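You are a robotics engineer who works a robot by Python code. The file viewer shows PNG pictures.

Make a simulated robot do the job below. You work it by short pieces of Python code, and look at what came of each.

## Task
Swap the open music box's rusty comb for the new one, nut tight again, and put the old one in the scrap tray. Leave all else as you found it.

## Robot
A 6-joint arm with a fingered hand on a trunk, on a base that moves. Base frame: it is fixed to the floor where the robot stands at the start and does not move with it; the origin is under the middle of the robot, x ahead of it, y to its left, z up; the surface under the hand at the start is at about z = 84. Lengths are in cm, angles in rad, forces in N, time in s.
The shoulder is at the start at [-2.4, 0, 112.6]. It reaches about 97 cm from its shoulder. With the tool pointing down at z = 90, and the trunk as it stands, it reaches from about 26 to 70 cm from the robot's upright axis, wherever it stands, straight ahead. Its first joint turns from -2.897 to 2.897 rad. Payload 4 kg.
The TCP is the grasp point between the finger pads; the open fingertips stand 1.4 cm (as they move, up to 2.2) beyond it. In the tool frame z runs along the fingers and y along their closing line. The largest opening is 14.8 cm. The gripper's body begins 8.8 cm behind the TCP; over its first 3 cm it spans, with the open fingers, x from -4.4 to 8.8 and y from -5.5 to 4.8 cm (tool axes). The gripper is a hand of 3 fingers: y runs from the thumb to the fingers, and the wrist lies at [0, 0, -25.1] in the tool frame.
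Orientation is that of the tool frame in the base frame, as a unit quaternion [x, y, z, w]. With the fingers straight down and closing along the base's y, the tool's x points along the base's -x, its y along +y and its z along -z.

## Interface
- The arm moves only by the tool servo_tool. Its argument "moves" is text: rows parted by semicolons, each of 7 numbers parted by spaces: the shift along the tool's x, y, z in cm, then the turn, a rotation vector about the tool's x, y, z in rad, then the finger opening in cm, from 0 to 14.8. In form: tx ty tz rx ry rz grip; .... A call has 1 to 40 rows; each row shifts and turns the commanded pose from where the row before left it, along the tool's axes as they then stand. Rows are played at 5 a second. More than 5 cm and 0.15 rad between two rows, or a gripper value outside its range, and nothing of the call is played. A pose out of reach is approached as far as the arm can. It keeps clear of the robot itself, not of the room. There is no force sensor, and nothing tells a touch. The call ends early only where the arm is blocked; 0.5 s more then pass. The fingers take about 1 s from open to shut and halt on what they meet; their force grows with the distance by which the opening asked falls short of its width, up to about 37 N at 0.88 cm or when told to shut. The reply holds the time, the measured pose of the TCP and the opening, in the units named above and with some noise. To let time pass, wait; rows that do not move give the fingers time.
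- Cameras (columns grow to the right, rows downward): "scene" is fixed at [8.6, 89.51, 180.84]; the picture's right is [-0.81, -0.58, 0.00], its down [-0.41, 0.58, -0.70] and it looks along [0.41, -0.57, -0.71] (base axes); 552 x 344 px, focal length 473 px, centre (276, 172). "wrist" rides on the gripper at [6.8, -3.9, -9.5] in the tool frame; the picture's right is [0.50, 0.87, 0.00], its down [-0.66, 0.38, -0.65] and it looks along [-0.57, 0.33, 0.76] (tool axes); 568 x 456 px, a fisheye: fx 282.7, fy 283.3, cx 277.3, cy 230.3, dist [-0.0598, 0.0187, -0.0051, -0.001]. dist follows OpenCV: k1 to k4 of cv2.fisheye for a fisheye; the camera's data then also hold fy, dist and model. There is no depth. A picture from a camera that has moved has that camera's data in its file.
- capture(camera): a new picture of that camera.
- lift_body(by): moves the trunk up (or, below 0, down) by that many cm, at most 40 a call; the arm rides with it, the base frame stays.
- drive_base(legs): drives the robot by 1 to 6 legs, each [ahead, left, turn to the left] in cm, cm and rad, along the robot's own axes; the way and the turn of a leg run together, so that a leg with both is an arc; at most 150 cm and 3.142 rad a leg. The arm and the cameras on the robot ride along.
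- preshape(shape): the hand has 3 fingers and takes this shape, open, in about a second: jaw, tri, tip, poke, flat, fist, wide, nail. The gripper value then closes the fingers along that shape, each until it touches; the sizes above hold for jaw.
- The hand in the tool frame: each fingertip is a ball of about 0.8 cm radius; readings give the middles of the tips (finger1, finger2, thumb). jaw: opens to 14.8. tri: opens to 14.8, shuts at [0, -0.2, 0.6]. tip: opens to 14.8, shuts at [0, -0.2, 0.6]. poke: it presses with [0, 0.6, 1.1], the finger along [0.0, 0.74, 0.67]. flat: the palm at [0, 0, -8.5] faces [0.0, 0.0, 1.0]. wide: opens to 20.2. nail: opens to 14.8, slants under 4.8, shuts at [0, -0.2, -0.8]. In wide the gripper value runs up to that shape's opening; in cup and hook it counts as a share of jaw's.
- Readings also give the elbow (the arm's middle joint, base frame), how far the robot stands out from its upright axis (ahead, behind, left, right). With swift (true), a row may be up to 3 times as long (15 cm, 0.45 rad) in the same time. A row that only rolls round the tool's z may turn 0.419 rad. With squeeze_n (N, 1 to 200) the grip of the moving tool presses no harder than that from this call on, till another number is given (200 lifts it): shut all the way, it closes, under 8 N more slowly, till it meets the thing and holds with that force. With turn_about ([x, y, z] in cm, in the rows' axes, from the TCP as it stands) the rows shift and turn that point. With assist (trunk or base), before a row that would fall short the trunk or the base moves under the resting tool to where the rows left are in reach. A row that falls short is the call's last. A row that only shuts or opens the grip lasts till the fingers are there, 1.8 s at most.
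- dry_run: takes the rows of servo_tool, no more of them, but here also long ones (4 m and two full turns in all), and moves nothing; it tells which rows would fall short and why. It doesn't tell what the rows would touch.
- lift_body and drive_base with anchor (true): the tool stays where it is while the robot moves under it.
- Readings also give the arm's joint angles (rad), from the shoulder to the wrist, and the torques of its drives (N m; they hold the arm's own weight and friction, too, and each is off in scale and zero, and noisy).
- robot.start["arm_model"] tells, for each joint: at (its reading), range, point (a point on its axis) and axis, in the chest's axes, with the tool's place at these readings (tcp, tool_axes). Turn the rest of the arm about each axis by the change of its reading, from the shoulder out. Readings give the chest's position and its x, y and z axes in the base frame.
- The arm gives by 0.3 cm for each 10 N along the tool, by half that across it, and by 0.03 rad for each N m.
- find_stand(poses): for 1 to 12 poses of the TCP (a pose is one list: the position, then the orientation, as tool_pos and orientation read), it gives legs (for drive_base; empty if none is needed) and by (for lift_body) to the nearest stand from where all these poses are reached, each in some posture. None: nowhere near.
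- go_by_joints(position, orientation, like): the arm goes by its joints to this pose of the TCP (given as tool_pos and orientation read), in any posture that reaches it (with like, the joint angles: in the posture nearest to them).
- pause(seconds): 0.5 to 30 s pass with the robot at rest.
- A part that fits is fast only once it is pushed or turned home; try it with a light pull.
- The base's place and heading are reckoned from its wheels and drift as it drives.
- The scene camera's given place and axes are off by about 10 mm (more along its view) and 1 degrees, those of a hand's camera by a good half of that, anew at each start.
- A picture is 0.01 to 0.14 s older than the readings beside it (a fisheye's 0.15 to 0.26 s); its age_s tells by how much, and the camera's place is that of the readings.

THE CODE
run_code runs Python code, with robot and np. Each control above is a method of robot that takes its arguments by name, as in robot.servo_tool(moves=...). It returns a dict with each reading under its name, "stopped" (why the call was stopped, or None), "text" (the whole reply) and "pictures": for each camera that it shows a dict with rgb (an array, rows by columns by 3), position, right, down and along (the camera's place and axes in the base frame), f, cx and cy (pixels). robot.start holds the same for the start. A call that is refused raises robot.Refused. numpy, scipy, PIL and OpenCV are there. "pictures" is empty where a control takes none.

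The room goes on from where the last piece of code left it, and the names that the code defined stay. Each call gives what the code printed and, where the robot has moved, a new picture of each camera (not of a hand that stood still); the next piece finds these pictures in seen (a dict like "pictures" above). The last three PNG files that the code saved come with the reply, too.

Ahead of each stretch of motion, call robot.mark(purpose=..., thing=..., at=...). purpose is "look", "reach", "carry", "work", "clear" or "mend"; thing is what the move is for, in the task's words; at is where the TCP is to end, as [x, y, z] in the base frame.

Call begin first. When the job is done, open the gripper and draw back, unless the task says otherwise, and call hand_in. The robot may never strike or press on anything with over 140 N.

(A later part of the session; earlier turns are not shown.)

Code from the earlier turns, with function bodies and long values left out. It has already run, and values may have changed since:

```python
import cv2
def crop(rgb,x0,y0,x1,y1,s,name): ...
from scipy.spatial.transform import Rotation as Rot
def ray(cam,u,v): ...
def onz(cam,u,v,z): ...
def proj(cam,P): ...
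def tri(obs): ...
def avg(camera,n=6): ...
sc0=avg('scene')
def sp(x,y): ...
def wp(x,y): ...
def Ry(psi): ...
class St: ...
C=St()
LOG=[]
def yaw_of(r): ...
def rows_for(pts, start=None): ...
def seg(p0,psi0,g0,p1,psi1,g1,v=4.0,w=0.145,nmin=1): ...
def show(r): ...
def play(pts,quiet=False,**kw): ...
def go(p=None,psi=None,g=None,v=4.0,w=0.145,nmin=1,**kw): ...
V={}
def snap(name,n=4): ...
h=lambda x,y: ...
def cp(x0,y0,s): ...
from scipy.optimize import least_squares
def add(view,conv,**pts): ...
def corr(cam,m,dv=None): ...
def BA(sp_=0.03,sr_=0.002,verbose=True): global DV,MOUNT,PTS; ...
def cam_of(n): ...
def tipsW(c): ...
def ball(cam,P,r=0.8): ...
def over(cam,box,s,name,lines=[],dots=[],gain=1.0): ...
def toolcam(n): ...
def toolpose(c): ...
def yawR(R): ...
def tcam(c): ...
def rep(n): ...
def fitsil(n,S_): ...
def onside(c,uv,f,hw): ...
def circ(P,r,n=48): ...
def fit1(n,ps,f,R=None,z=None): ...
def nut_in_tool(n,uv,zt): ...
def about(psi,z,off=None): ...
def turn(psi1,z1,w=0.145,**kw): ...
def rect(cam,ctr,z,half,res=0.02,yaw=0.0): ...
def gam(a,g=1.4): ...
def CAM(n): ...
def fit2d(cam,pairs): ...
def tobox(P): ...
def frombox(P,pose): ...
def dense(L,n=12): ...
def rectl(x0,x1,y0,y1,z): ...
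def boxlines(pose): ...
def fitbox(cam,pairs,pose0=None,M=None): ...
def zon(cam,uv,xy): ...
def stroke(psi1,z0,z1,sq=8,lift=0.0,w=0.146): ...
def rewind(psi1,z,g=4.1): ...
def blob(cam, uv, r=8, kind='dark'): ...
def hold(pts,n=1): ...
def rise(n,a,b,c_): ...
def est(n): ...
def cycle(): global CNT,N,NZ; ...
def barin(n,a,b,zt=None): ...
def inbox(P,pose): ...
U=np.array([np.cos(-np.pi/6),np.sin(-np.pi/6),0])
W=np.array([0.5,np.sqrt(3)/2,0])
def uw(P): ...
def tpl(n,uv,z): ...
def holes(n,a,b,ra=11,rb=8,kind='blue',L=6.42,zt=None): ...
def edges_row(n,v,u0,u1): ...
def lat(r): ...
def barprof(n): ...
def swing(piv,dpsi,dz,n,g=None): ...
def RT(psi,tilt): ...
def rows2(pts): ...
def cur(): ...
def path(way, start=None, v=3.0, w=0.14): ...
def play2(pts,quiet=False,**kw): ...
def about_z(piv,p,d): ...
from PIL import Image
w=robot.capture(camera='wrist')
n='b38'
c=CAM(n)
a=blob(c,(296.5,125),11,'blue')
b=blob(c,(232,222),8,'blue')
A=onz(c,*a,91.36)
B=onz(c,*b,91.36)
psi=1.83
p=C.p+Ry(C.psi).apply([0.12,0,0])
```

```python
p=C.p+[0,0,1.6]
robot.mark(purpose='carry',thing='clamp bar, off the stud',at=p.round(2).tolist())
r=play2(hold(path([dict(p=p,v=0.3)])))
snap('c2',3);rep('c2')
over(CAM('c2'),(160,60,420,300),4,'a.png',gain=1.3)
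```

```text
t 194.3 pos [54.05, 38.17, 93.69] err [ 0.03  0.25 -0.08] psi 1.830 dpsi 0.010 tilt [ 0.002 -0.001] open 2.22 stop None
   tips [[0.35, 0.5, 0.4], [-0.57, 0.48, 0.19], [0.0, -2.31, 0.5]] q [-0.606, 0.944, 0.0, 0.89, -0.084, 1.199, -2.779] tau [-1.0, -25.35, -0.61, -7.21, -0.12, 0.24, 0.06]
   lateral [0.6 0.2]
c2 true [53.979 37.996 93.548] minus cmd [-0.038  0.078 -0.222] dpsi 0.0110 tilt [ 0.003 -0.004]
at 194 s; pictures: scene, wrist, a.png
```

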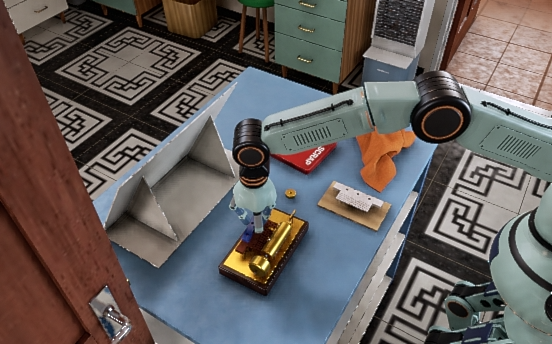

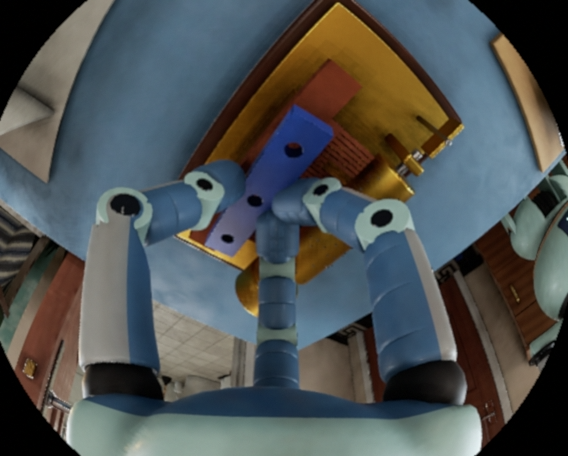

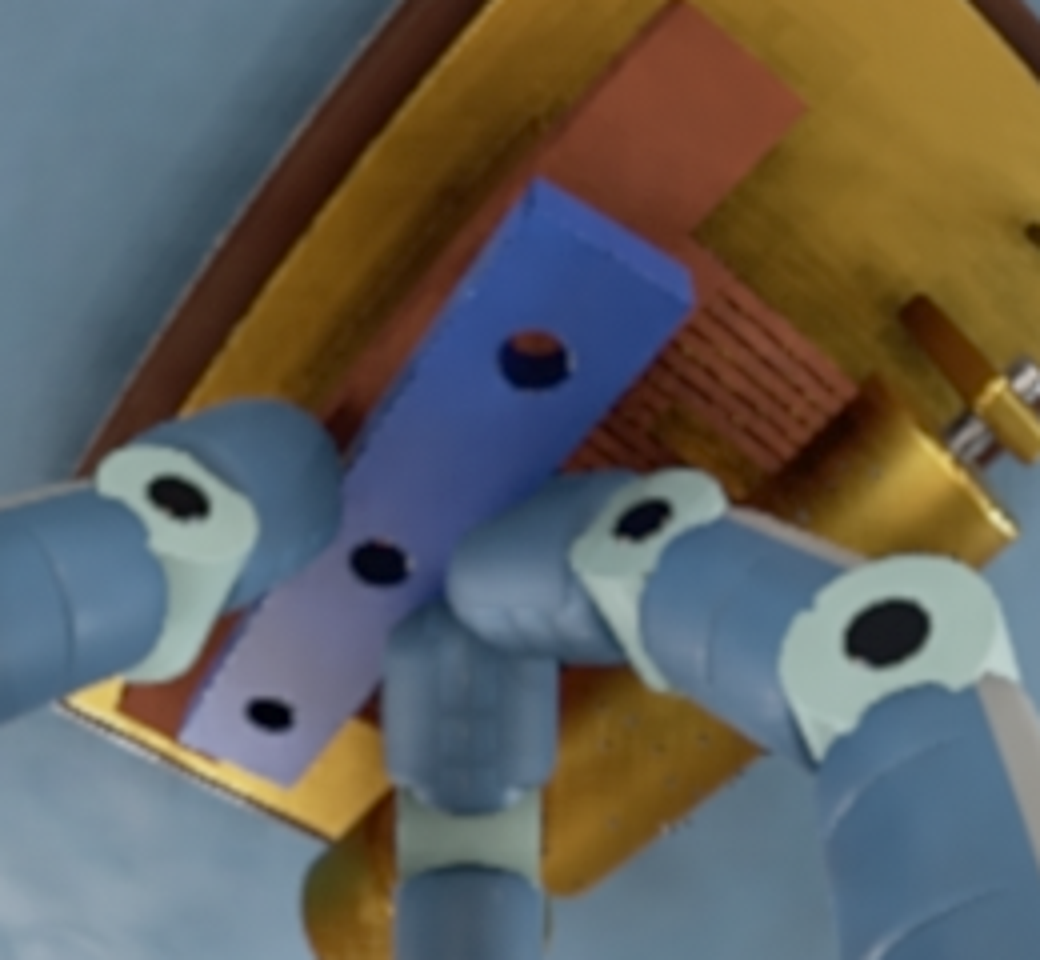

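```python
def line3(n,pxs,rs=(10,9,7),kind='blue',L=3.21,snapb=True,z0=1.0):
    c=V[n];tc=tcam(c)
    uv=np.array([blob(c,p,r,kind) if snapb else p for p,r in zip(pxs,rs)])
    def mod(x):
        d=np.array([np.cos(x[3])*np.cos(x[4]),np.sin(x[3])*np.cos(x[4]),np.sin(x[4])])
        return np.array([x[:3]+L*d,x[:3],x[:3]-L*d])
    s=least_squares(lambda x:(proj(tc,mod(x))-uv).ravel(),[0,-0.9,z0,0,0])
    print(n,'px',uv.round(1).tolist(),'mid',s.x[:3],'yaw %.3f pitch %.3f'%tuple(s.x[3:]),'res',s.fun.round(2))
    return s.x
line3('c1',[(298.5,142),(258,200.5),(229,246)],snapb=False)
line3('c2',[(293.5,149.7),(255,200.6),(227.3,238.3)],snapb=False)
line3('c2',[(293.5,149.7),(255,200.6),(227.3,238.3)])
over(CAM('c2'),(190,90,350,270),6,'a.png',gain=1.5)
s=avg('scene',6)
crop(gam(s['rgb']),210,190,310,290,9,'b.png')
```

```text
c1 px [[298.5, 142.0], [258.0, 200.5], [229.0, 246.0]] mid [ 0.179 -0.904  0.494] yaw -0.000 pitch -0.026 res [-0.13 -0.09  0.31  0.2  -0.18 -0.12]
c2 px [[293.5, 149.7], [255.0, 200.6], [227.3, 238.3]] mid [-0.22  -0.897  1.009] yaw 0.016 pitch -0.140 res [ 0.03  0.03 -0.08 -0.06  0.05  0.03]
c2 px [[293.8, 147.7], [254.2, 200.2], [227.4, 237.7]] mid [ 0.164 -1.085  0.421] yaw -0.004 pitch -0.197 res [-0.05 -0.04  0.12  0.08 -0.07 -0.05]
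at 194 s; pictures: a.png, b.png
```

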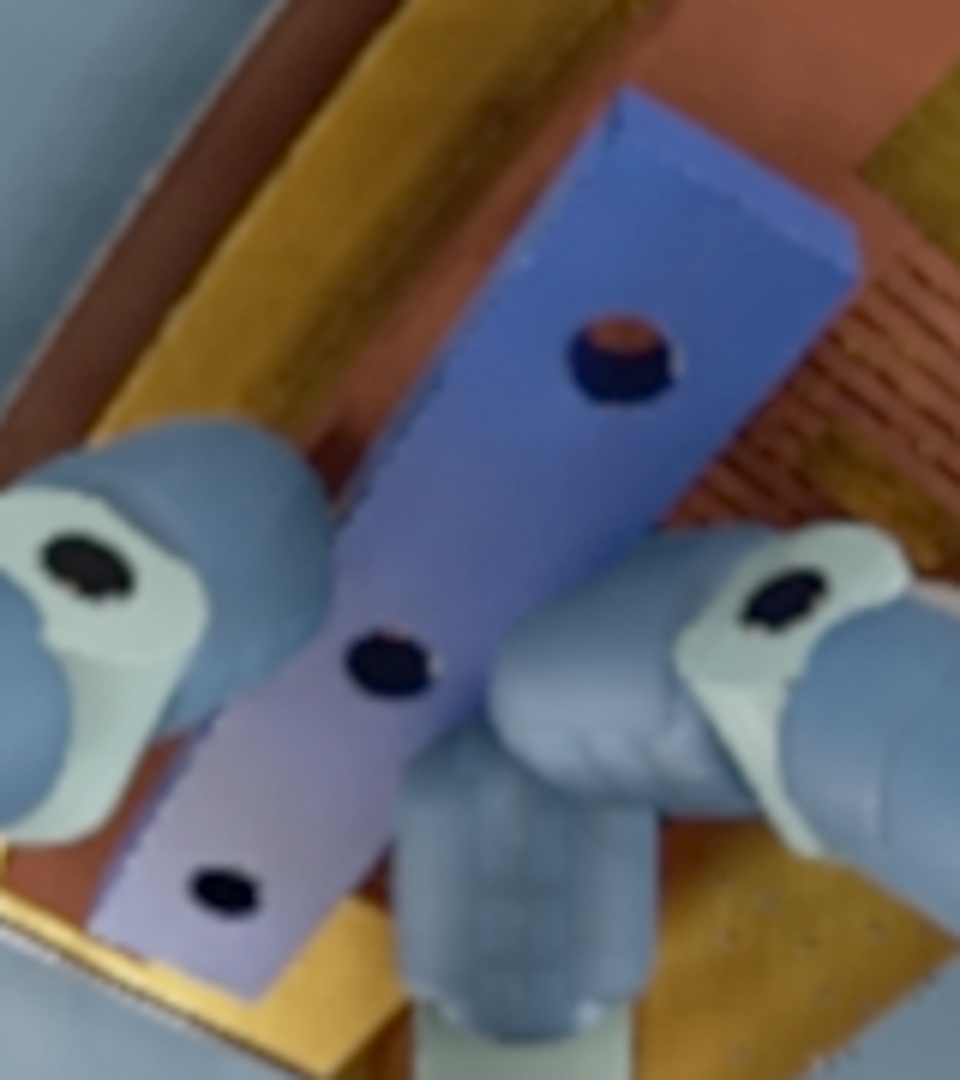

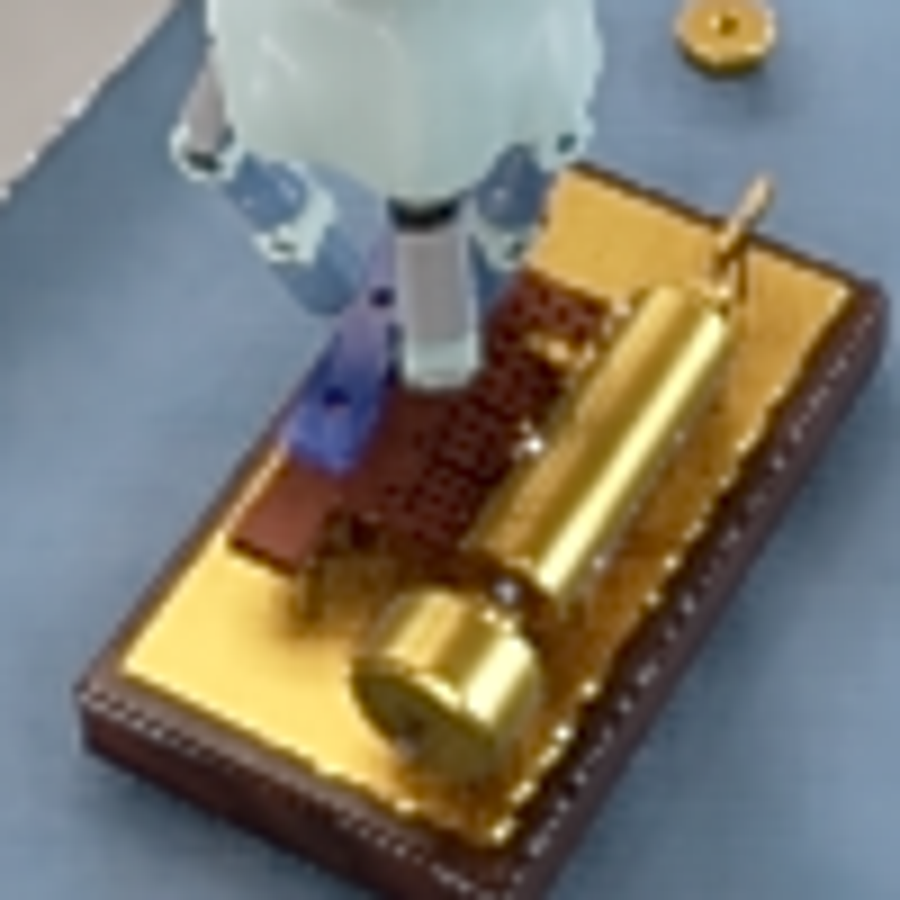

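```python
s0=sc0
crop(gam(s0['rgb']),260,120,420,240,7,'a.png')
crop(gam(s['rgb']),260,120,420,240,7,'b.png')
print(list(V.keys()))
```

```text
['w0', 'w1', 'w2', 'w3', 'w4', 'w5', 'w6', 'w7', 'w8', 'w9', 'w10', 'w11', 'w12', 'w13', 'w14', 'w15', 'w16', 'w17', 'w18', 'w19', 'w20', 'w21', 'w22', 'w23', 'w24', 'r6', 'e6', 'n1', 'n2', 'n3', 'n4', 'n5', 'b1', 'b2', 'b3', 'b4', 'b5', 'b6', 'b7', 'b8', 'b9', 'b10', 'b11', 'b12', 'b13', 'b14', 'b15', 'b16', 'b17', 'b18', 'b19', 'b20', 'b21', 'b22', 'b23', 'b24', 'b25', 'b26', 'b27', 'b28', 'b29', 'b30', 'b31', 'b32', 'b33', 'b34', 'b35', 'b36', 'b37', 'b38', 'c1', 'c2']
at 194 s; pictures: a.png, b.png
```

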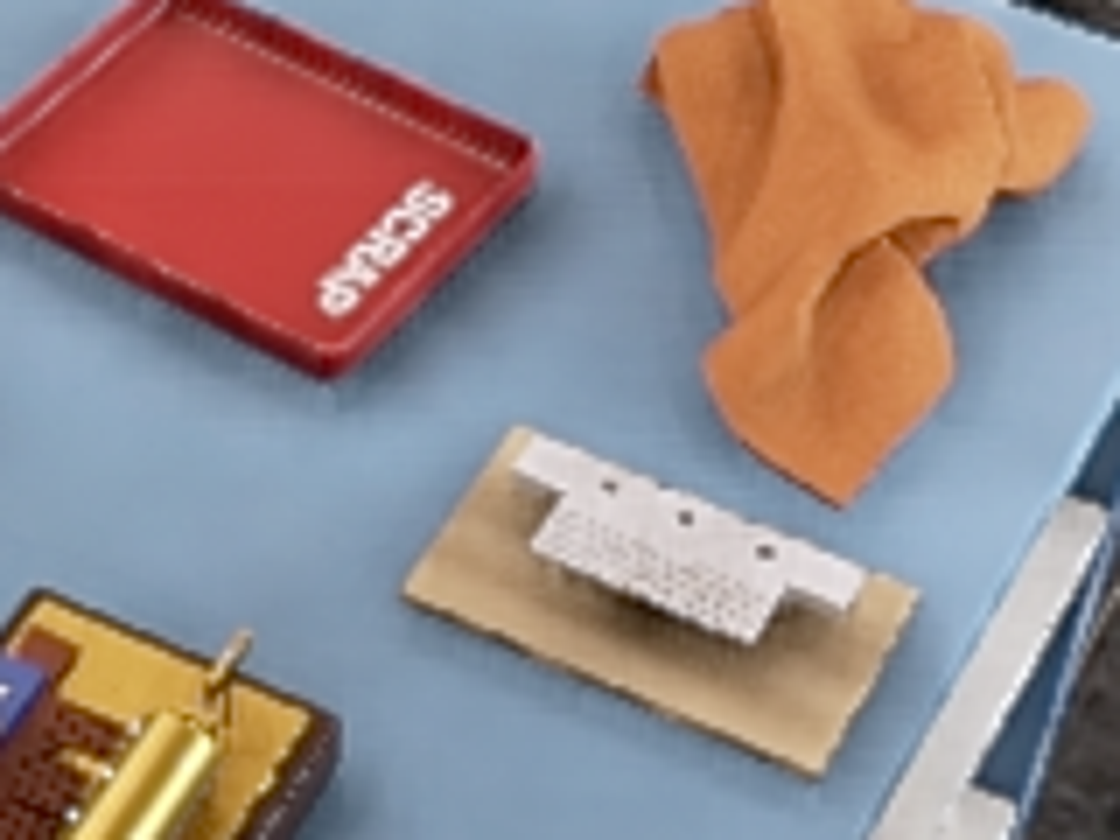

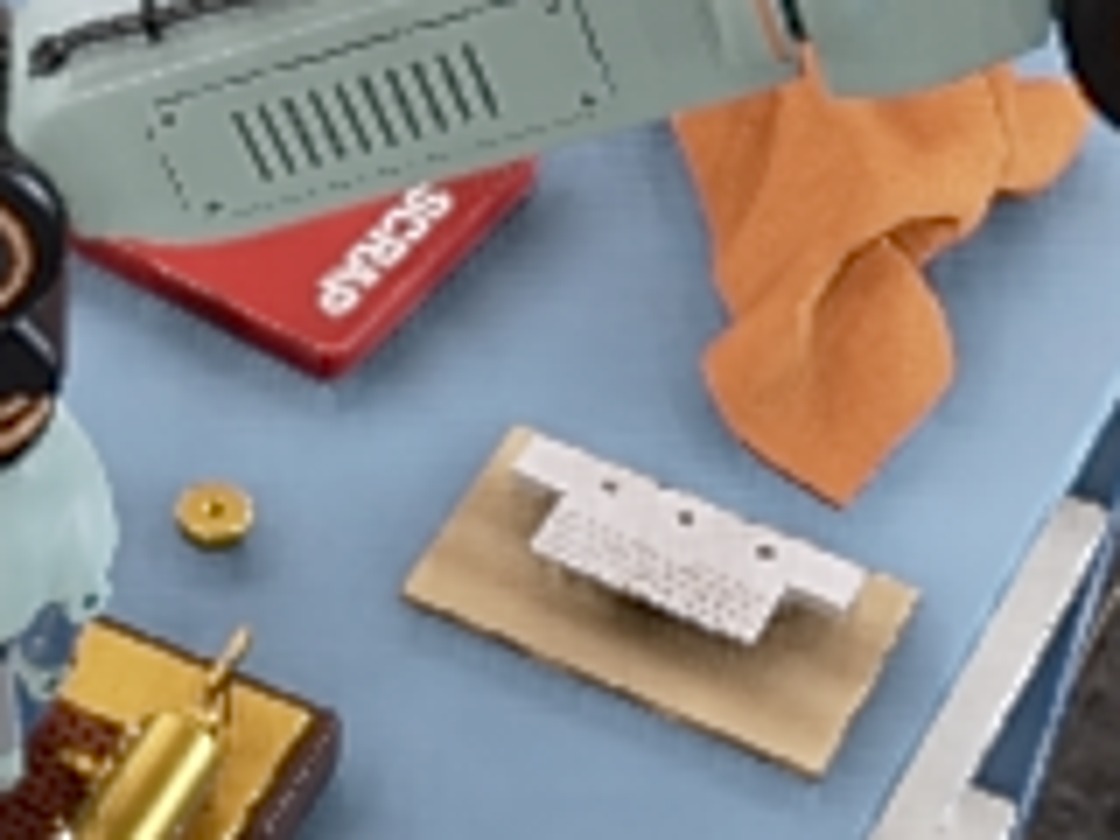

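```python
ims=[]
for n in ['w0','w1','n1','n2','n3','n4','n5','b1']:
    print(n,V[n].get('cmd'),V[n]['position'].round(1))
    ims.append(V[n]['rgb'])
G=np.vstack([np.hstack(ims[:4]),np.hstack(ims[4:])])
Image.fromarray(gam(G,1.2)).save('a.png')
```

```text
w0 (array([ 40.  ,  -7.57, 112.04]), 0.0, 14.8) [ 33.3 -11.5 121.6]
w1 (array([ 44.,  10., 104.]), np.float64(-0.5), np.float64(14.8)) [ 36.4   9.7 113.6]
n1 (array([54.775, 38.268, 96.5  ]), np.float64(1.97), np.float64(0.0)) [ 60.9  33.6 105.9]
n2 (array([57. , 20. , 87.2]), np.float64(1.55), np.float64(0.0)) [61.  13.2 96.8]
n3 (array([57. , 20. , 85.8]), np.float64(1.55), np.float64(0.0)) [61.  13.3 95.3]
n4 (array([57. , 20. , 85.5]), np.float64(1.55), np.float64(0.0)) [61.  13.2 95.1]
n5 (array([57., 20., 88.]), np.float64(1.55), np.float64(4.6)) [60.9 13.1 97.6]
b1 (array([54.25, 38.15, 94.3 ]), np.float64(1.706), np.float64(4.8)) [ 59.1  32.  103.7]
at 194 s; pictures: none, as the robot has not moved
```

View a.png

```text
The path a.png is not an absolute path, it should start with `/`. Maybe you meant /a.png?
```

```python
import os;print(os.getcwd())
Image.fromarray(gam(G,1.2)).resize((1704,684)).save('g.png')
```

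```text
/workdir/runs/start0
at 194 s; pictures: g.png
```

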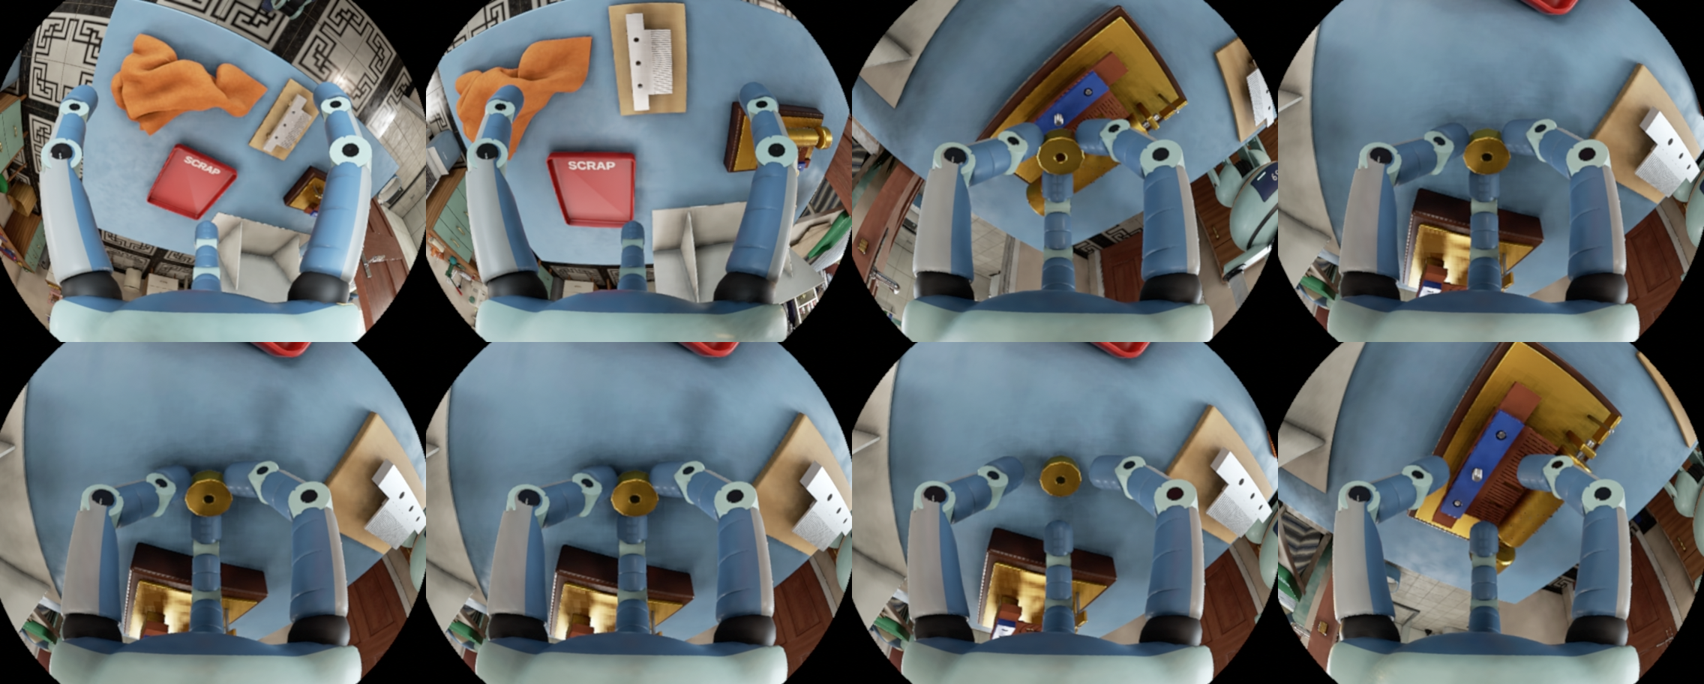

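```python
over(CAM('w0'),(185,180,325,305),7,'a.png',gain=1.2)
over(CAM('w1'),(150,190,290,315),7,'b.png',gain=1.2)
over(CAM('n5'),(320,0,430,40),9,'c.png',gain=1.2)
```

```text
at 194 s; pictures: a.png, b.png, c.png
```

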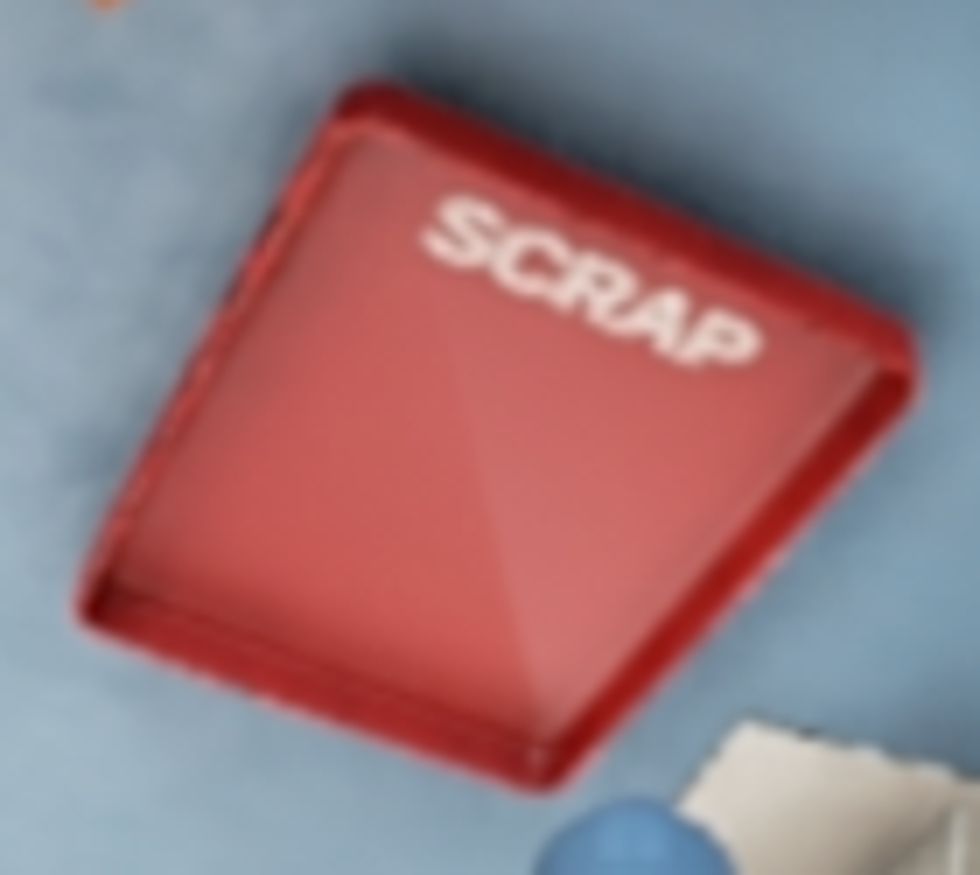

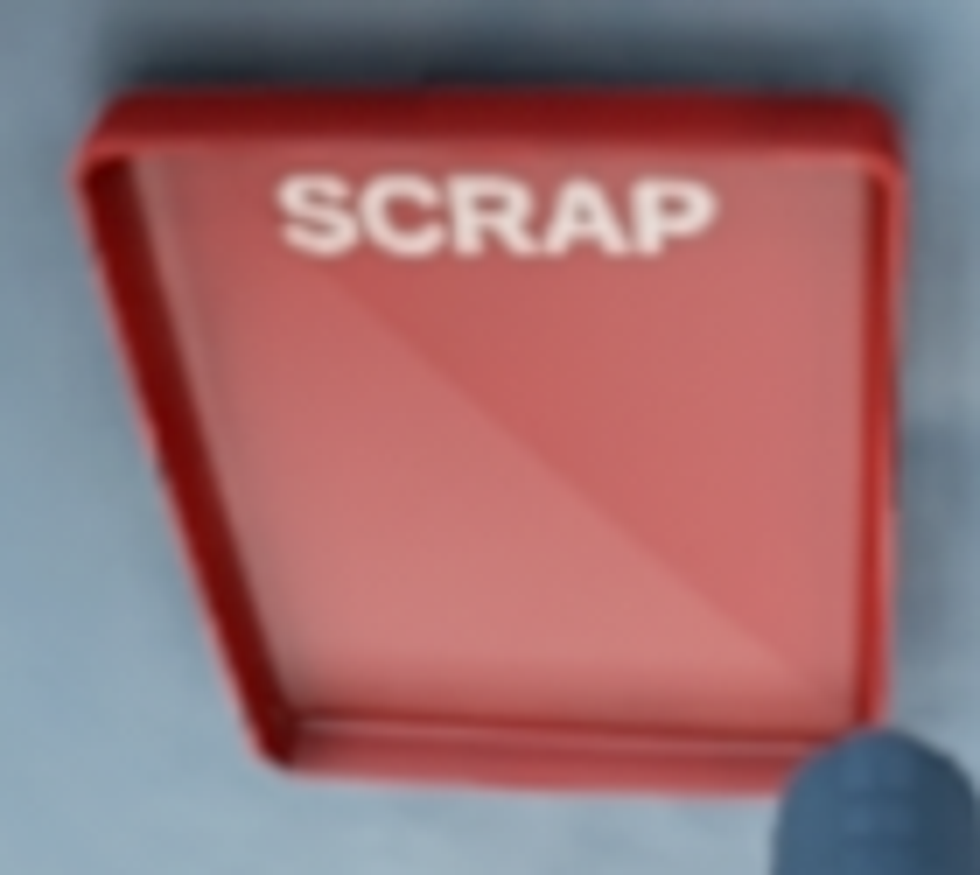

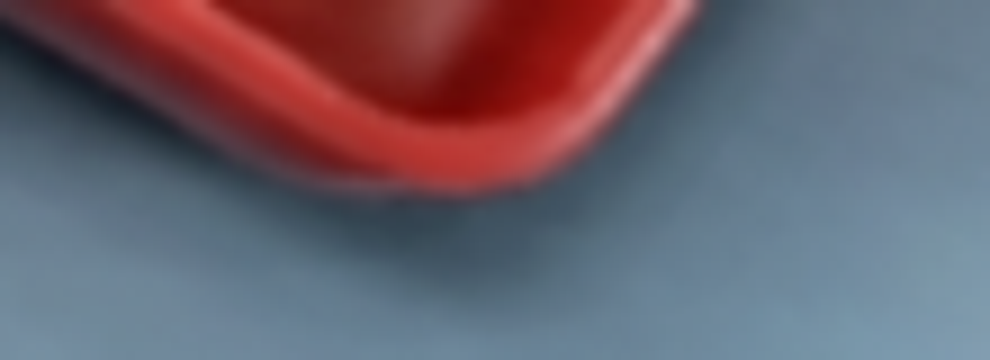

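```python
f0=cp(185,180,7);f1=cp(150,190,7);f5=cp(320,0,9)
c0,c1,c5=CAM('w0'),CAM('w1'),CAM('n5')
print('near-left',tri([(c0,*f0(902,368)),(c1,*f1(890,168)),(c5,*f5(470,160))]))
print('near-left 01',tri([(c0,*f0(902,368)),(c1,*f1(890,168))]))
print('near-right',tri([(c0,*f0(345,126)),(c1,*f1(90,166))]))
print('far-right',tri([(c0,*f0(82,620)),(c1,*f1(270,763))]))
for z in (85.5,86):
    print(z,[onz(c0,*f0(*q),z).round(1) for q in [(902,368),(345,126),(82,620),(545,790)]])
    print(z,[onz(c1,*f1(*q),z).round(1) for q in [(890,168),(90,166),(270,763),(880,700)]], onz(c5,*f5(470,160),z))
print('bottom near edge',onz(c1,*f1(500,88),83.35),onz(c1,*f1(850,98),83.35),'top',onz(c1,*f1(500,140),85.5),onz(c1,*f1(500,140),86))
```

```text
near-left (array([57.982, 10.298, 85.34 ]), [0.24, 0.25, 0.11])
near-left 01 (array([58.434, 10.448, 84.779]), [0.18, 0.18])
near-right (array([58.22 , -4.784, 85.366]), [0.09, 0.09])
far-right (array([76.637, -4.694, 85.965]), [0.04, 0.04])
85.5 [array([57.7,  9.9, 85.5]), array([58. , -4.8, 85.5]), array([77.1, -4.6, 85.5]), array([77.2, 10.4, 85.5])]
85.5 [array([58.1, 10.5, 85.5]), array([58.2, -4.7, 85.5]), array([77.4, -4.9, 85.5]), array([73.7, 10.6, 85.5])] [57.906 10.36  85.5  ]
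86 [array([57.4,  9.6, 86. ]), array([57.7, -4.9, 86. ]), array([76.5, -4.7, 86. ]), array([76.6, 10.1, 86. ])]
86 [array([57.7, 10.4, 86. ]), array([57.8, -4.5, 86. ]), array([76.7, -4.7, 86. ]), array([73. , 10.6, 86. ])] [58.023 10.482 86.   ]
bottom near edge [57.982  3.087 83.35 ] [58.124  9.716 83.35 ] top [57.602  3.458 85.5  ] [57.228  3.571 86.   ]
at 194 s; pictures: none, as the robot has not moved
```

```python
BAR={'hf':(3.21,0,0),'hm':(0,0,0),'hn':(-3.21,0,0),
     'fl':(4.6,-0.9,0),'fr':(4.6,0.9,0),'nl':(-4.6,-0.9,0),'nr':(-4.6,0.9,0),
     'flb':(4.6,-0.9,0.78),'frb':(4.6,0.9,0.78),'nlb':(-4.6,-0.9,0.78)}
def fit6(n,M,pairs,x0,wt=None):
    tc=tcam(V[n]);A=np.array([M[k] for k in pairs],float);uv=np.array(list(pairs.values()),float)
    T=lambda x,P:Rot.from_rotvec(x[3:]).apply(P)+x[:3]
    s=least_squares(lambda x:(proj(tc,T(x,A))-uv).ravel(),x0)
    cov=np.linalg.inv(s.jac.T@s.jac)*0.4**2
    print(n,'pos',s.x[:3],'rot',s.x[3:],'\n  sd',np.sqrt(np.diag(cov)),'\n  res',s.fun.round(1));return s.x
def barlines(x):
    T=lambda P:Rot.from_rotvec(x[3:]).apply(np.array(P,float))+x[:3]
    L=[]
    for z in (0,0.78):
        c=np.array([(4.6,-.9,z),(4.6,.9,z),(-4.6,.9,z),(-4.6,-.9,z),(4.6,-.9,z)])
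        L.append(T(np.vstack([np.linspace(c[i],c[i+1],12) for i in range(4)])))
    for h in (-3.21,0,3.21): L.append(T(circ(np.array([h,0,0.]),0.35)))
    return L
f=cp(190,90,6)
xb=fit6('c2',BAR,{'hf':f(622,360),'hm':f(392,665),'hn':f(225,890),'fr':f(860,275),'flb':f(630,88),'frb':f(848,226),'nl':f(92,930),'nr':f(255,1002)},[0,-0.9,0.8,0,0.17,0])
over(tcam(V['c2']),(190,90,350,270),6,'a.png',lines=barlines(xb),gain=1.5)
```

```text
c2 pos [-0.279 -0.863  1.16 ] rot [-0.021  0.13   0.02 ] 
  sd [0.02  0.015 0.044 0.015 0.006 0.003] 
  res [ 0.2 -0.2  0.3 -0.6  0.5 -0.2 -0.1  0.5 -0.7 -0.1  0.3  0.1 -0.8  0.1
  0.2  0.3]
at 194 s; pictures: a.png
```

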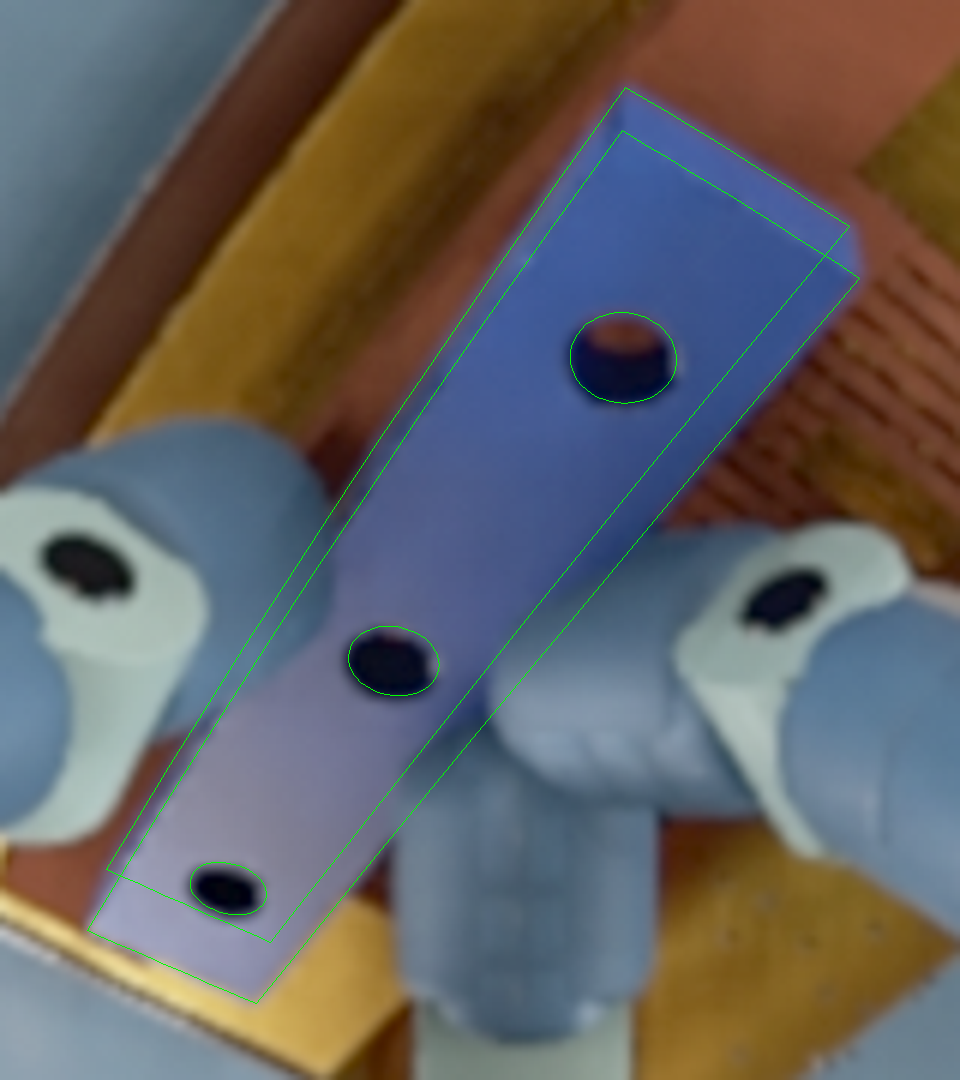

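```python
r=robot.pause(seconds=1.0)
LOG.append((C.p.copy(),C.psi,C.g,{k:v for k,v in r.items() if k!='pictures'}));show(r)
snap('c3',4)
over(tcam(V['c3']),(190,90,350,270),6,'a.png',lines=barlines(xb),gain=1.5)
def shift(n0,n1,uv,r=12):
    a=V[n0]['rgb'].astype(np.float32).mean(2);b=V[n1]['rgb'].astype(np.float32).mean(2)
    u,v=int(uv[0]),int(uv[1]);S=4
    A=cv2.resize(a[v-r:v+r,u-r:u+r],None,fx=S,fy=S,interpolation=cv2.INTER_CUBIC);B=cv2.resize(b[v-r-8:v+r+8,u-r-8:u+r+8],None,fx=S,fy=S,interpolation=cv2.INTER_CUBIC)
    m=cv2.matchTemplate(B,A,cv2.TM_CCOEFF_NORMED);_,mx,_,loc=cv2.minMaxLoc(m);return np.array(loc)/S-8,round(mx,2)
for uv in [(294,150),(255,200),(227,238)]: print(shift('c2','c3',uv,11))
```

```text
t 195.3 pos [54.06, 38.17, 93.67] err [ 0.04  0.25 -0.1 ] psi 1.830 dpsi 0.010 tilt [ 0.002 -0.001] open 2.22 stop None
   tips [[0.35, 0.5, 0.4], [-0.57, 0.48, 0.19], [0.0, -2.31, 0.5]] q [-0.606, 0.944, 0.0, 0.89, -0.084, 1.199, -2.779] tau [-1.24, -25.63, -0.05, -6.93, -0.12, 0.17, 0.02]
(array([0., 0.]), 1.0)
(array([0., 0.]), 1.0)
(array([0., 0.]), 1.0)
at 195 s; pictures: scene, wrist, a.png
```

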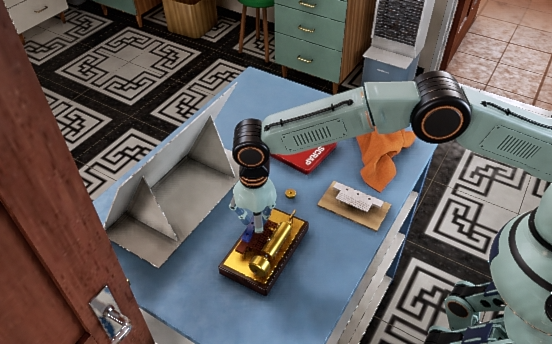

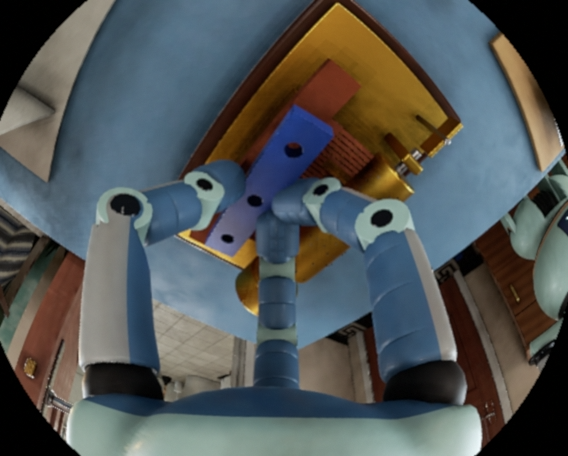

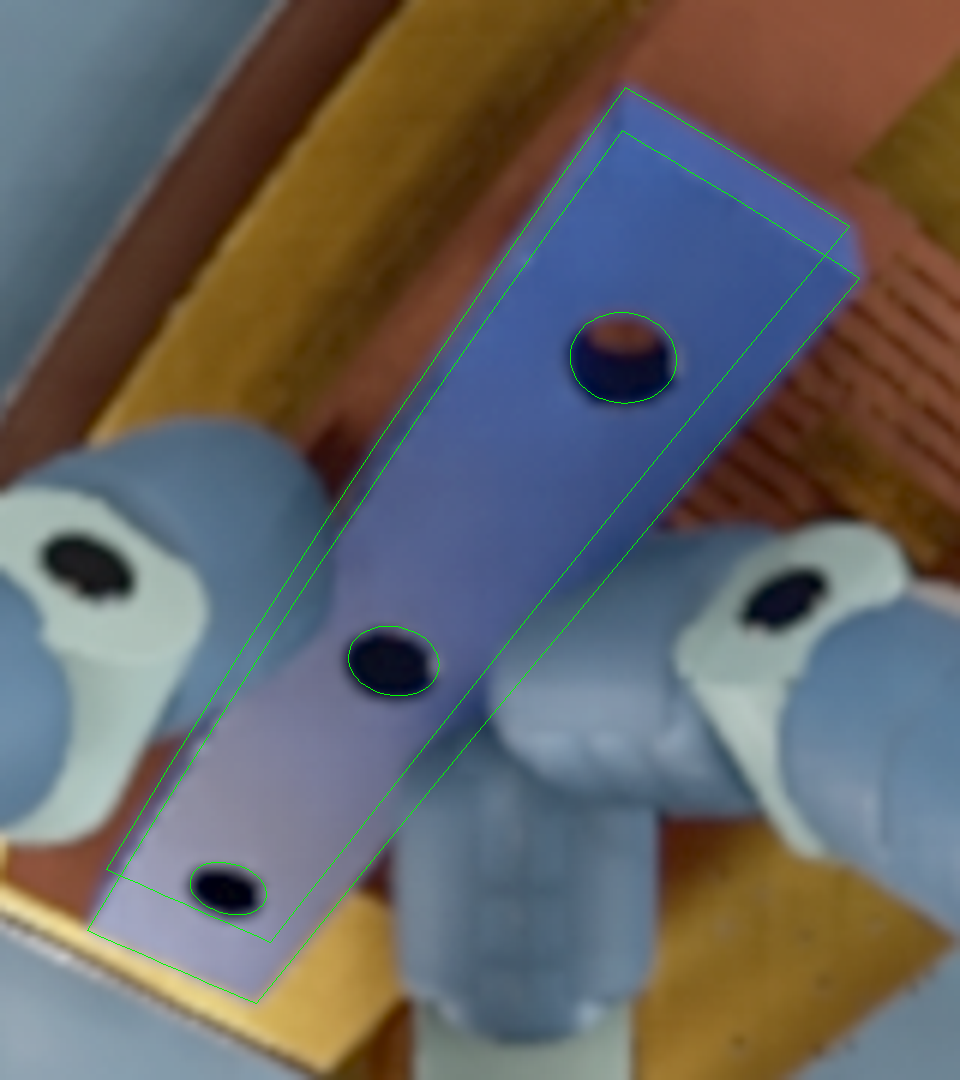

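```python
over(CAM('w0'),(260,260,440,400),5,'a.png',gain=1.2)
over(CAM('w1'),(280,250,460,410),5,'b.png',gain=1.2)
print(robot.start['text'][:1500])
```

```text
clock: 0.0
tool_pos: [39.99, -7.57, 112.04]
orientation: [0.0, 1.0, 0.0, -0.001]
opening: 14.78
shape: jaw
fingertips: [[7.12, 4.12, 0.52], [-7.07, 4.12, 0.62], [0.04, -8.22, 0.63]]
joint angles: [0.192, 0.049, 0.0, 1.843, 0.028, 1.121, -1.773]
joint torques: [0.77, -11.9, -0.06, -6.86, -0.15, 0.18, 0.03]
elbow: [8.09, -1.21, 148.58]
trunk travel left (down, up): [-27.6, 4.1]
robot x, y, heading: [0.13, -0.03, 0.004]
stands out: [48.4, 27.7, 34.6, 26.0]
chest position: [-5.46, 0.01, 112.97]
chest axes: [[0.9913, 0.0, -0.1315], [0.0, 1.0, 0.0], [0.1315, 0.0, 0.9913]]
at 195 s; pictures: a.png, b.png
```

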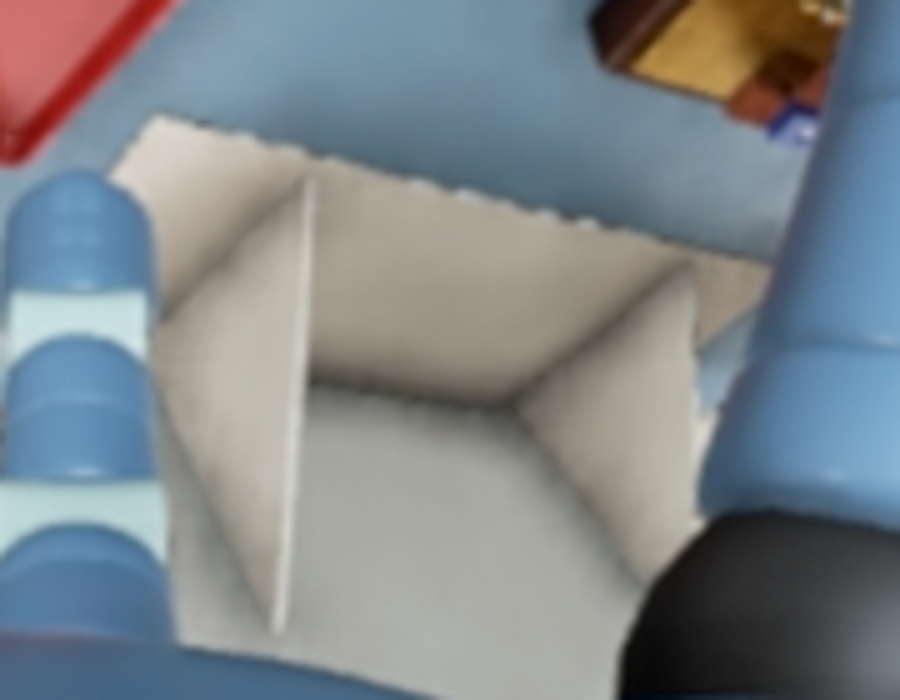

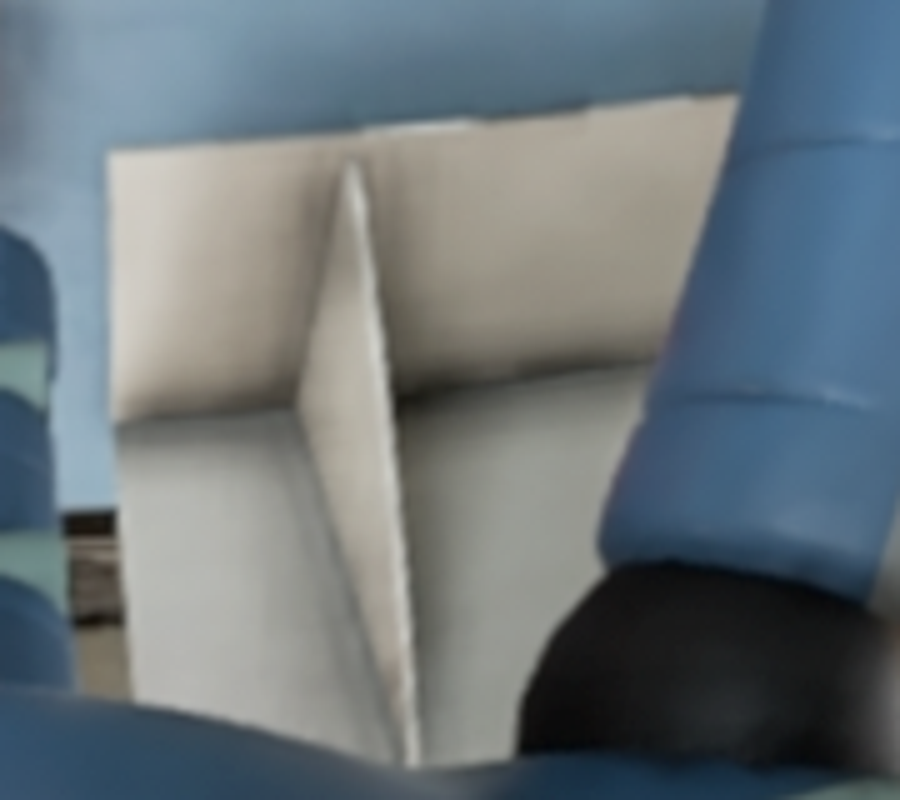

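```python
psi=1.575;tl=np.array([-0.125,0,0]);R_=RT(psi,tl)
Pb=np.array([62.5,14.2,85.31])-R_.apply(xb[:3]);print(Pb,(R_*Rot.from_rotvec(xb[3:])).apply([1,0,0]))
robot.mark(purpose='carry',thing='clamp bar, to rest it on the table and the rim of the tray',at=Pb.round(2).tolist())
p0=C.p.copy()
way=[dict(p=p0+[0.05,-0.1,0.5],v=0.6),dict(p=p0+[0.5,-1.0,0.95],psi=1.82,v=1.2),dict(p=[57,33,94.6],psi=1.77,v=2.0),dict(p=[60,26,93.0],psi=1.69,tilt=tl*0.3,v=2.2),
     dict(p=[61.5,18.5,90.2],psi=1.61,tilt=tl*0.8,v=2.2),dict(p=Pb+[0,1.2,2.3],psi=1.585,tilt=tl*0.95,v=1.6),dict(p=Pb+[0,0,1.7],psi=psi,tilt=tl,v=0.8)]
r=play2(hold(path(way),2))
snap('c4',4);rep('c4')
over(tcam(V['c4']),(150,20,420,290),4,'a.png',lines=barlines(xb),gain=1.3)
```

```text
[61.79  13.918 86.569] [ 0.002 -0.991  0.131]
t 199.4 pos [62.04, 14.15, 88.28] err [0.25 0.23 0.01] psi 1.575 dpsi 0.013 tilt [-0.123  0.   ] open 2.22 stop None
   tips [[0.51, 0.5, 0.35], [-0.57, 0.48, 0.19], [0.0, -2.31, 0.5]] q [-0.208, 1.037, 0.0, 0.829, 0.0, 1.269, -2.951] tau [-0.21, -26.24, 0.14, -6.89, -0.22, 0.25, 0.08]
   lateral [0.6 0.3]
c4 true [62.03  14.082 88.187] minus cmd [ 0.24   0.163 -0.082] dpsi 0.0117 tilt [-0.122  0.002]
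at 199 s; pictures: scene, wrist, a.png
```

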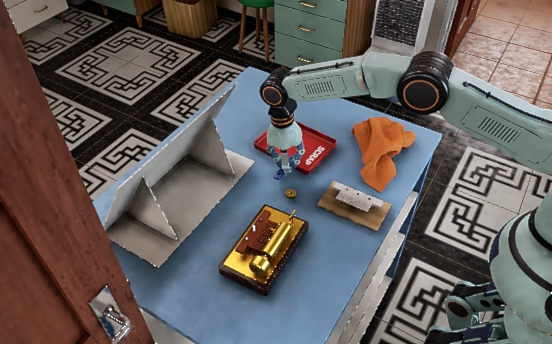

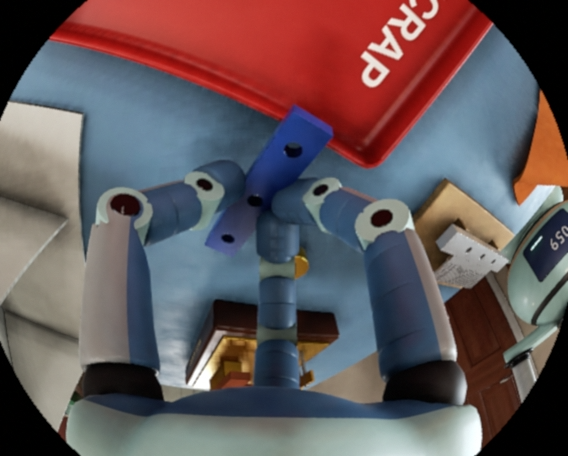

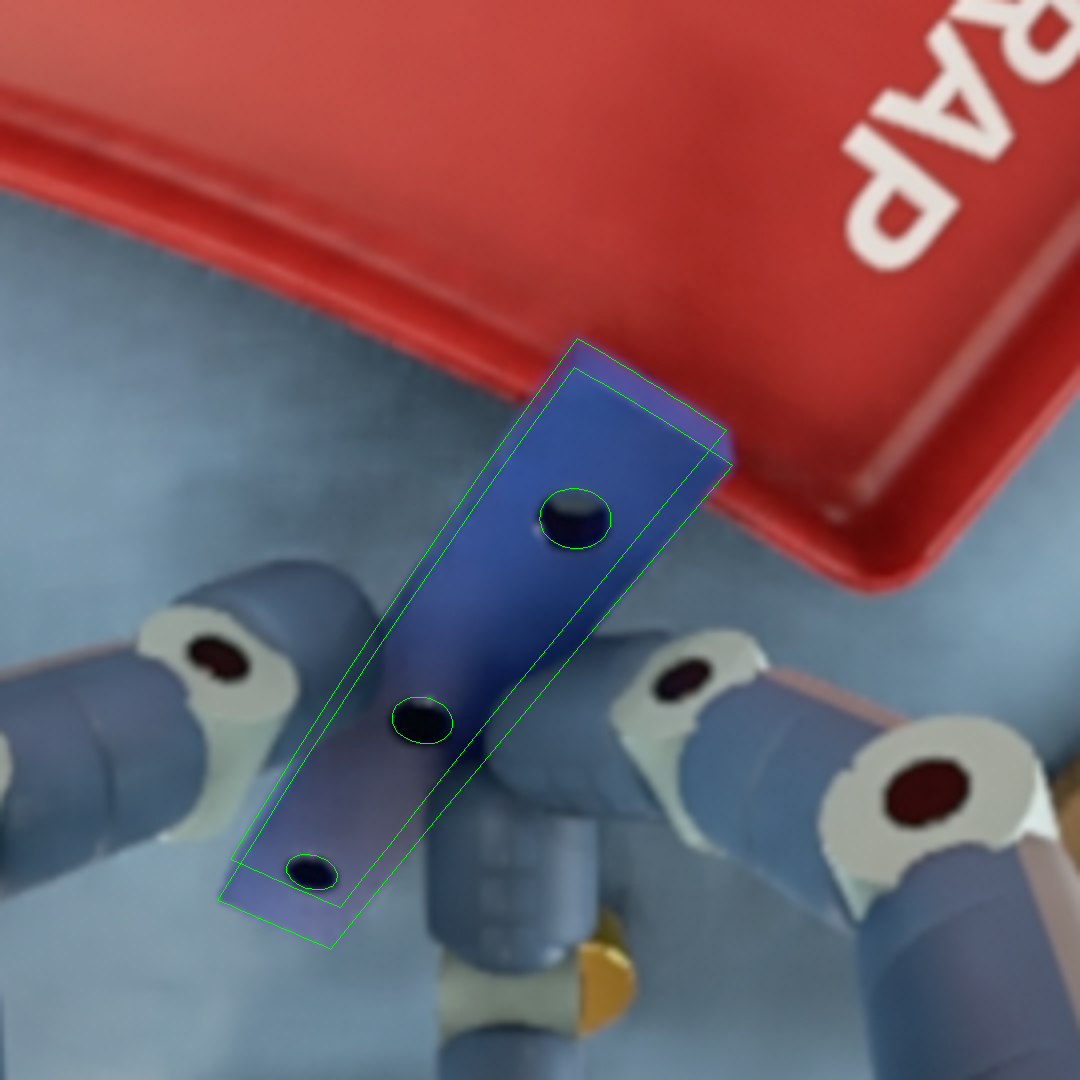

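```python
print([ (j['range']) for j in robot.start['arm_model']['joints']] if 'joints' in robot.start['arm_model'] else robot.start['arm_model'])
f=cp(150,20,4);c=CAM('c4')
print(tri([(c,*f(880,584)),(c5,*f5(470,165)),(c1,*f1(890,168))]))
for q in [(0,185),(260,295),(510,402),(725,513),(850,588)]: print(onz(c,*f(*q),85.45))
def dry(pts):
    r=robot.dry_run(moves=rows2(pts));print(r['text'][:600])
psi=1.55;tl=np.array([0,0.125,0]);R_=RT(psi,tl)
Pb=np.array([62.5,14.2,85.31])-R_.apply(xb[:3]);print(Pb,(R_*Rot.from_rotvec(xb[3:])).apply([1,0,0]),(R_*Rot.from_rotvec(xb[3:])).apply([0,1,0]))
dry(path([dict(p=Pb+[0,0,1.0],psi=psi,tilt=tl),dict(p=Pb)]))
```

```text
{'at': [0.19181, 0.04939, 0.0, 1.84254, 0.02793, 1.11998, -1.77308], 'range': [[-2.86234, 2.86234], [-1.46608, 2.05949], [0.0, 0.0], [0.03491, 2.56563], [-2.86234, 2.86234], [-2.00713, 2.00713], [-3.00197, 3.00197]], 'point': [[3.0, 0.0, -16.75], [3.0, 0.0, 0.0], [3.54, -0.11, 11.22], [8.54, -1.08, 37.21], [20.02, -3.31, 37.32], [41.91, -7.56, 29.91], [42.84, -7.56, 22.97]], 'axis': [[0.0, 0.0, -1.0], [0.1906, 0.9817, 0.0], [0.0, 0.0, 0.0], [0.1906, 0.9817, 0.0], [0.9315, -0.1809, -0.3156], [0.1992, 0.9796, 0.0264], [0.1318, -0.0001, -0.9913]], 'slides': [False, False, False, False, False, False, False], 'tcp': [45.22, -7.56, 5.06], 'tool_axes': [[-0.9913, 0.0, -0.1318], [0.0, 1.0, -0.0001], [0.1318, -0.0001, -0.9913]]}
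(array([58.003, 10.495, 85.652]), [0.13, 0.1, 0.04])
[69.601 10.945 85.45 ]
[66.441 11.064 85.45 ]
[63.432 10.978 85.45 ]
[60.426 10.925 85.45 ]
[58.273 10.924 85.45 ]
[61.634 14.086 86.496] [-0.039 -0.967  0.252] [-0.999  0.045  0.017]
every row is in reach
fingertips at the last pose, as now bent (base frame): [[61.3, 13.8, 86.1], [61.3, 14.9, 86.2], [64.1, 14.2, 86.0]]
at 199 s; pictures: scene, wrist
```

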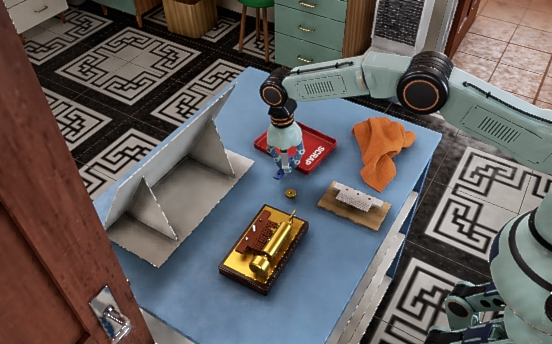

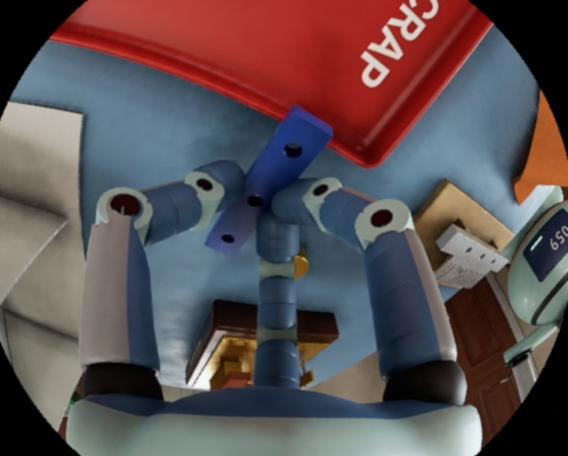

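```python
psi=1.565;R_=RT(psi,tl)
Pb=np.array([62.4,14.3,85.40])-R_.apply(xb[:3]);print(Pb)
r=play2(hold(path([dict(p=Pb+[0,0,0.6],psi=psi,tilt=tl,v=0.5,w=0.06),dict(p=Pb,v=0.25)]),1))
snap('c5',4);rep('c5')
over(tcam(V['c5']),(150,20,420,290),4,'a.png',lines=barlines(xb),gain=1.3)
```

```text
[61.536 14.173 86.586]
t 200.9 pos [61.82, 14.31, 86.5] err [ 0.28  0.14 -0.09] psi 1.565 dpsi 0.013 tilt [ 0.005 -0.123] open 2.22 stop None
   tips [[0.51, 0.5, 0.35], [-0.57, 0.48, 0.19], [0.0, -2.31, 0.5]] q [-0.269, 0.967, 0.0, 1.031, -0.182, 1.052, -2.789] tau [0.12, -25.96, 0.0, -6.86, -0.36, 0.17, 0.06]
   lateral [0.2 0.9]
c5 true [61.839 14.306 86.474] minus cmd [ 0.303  0.133 -0.111] dpsi 0.0124 tilt [ 0.005 -0.127]
at 201 s; pictures: scene, wrist, a.png
```

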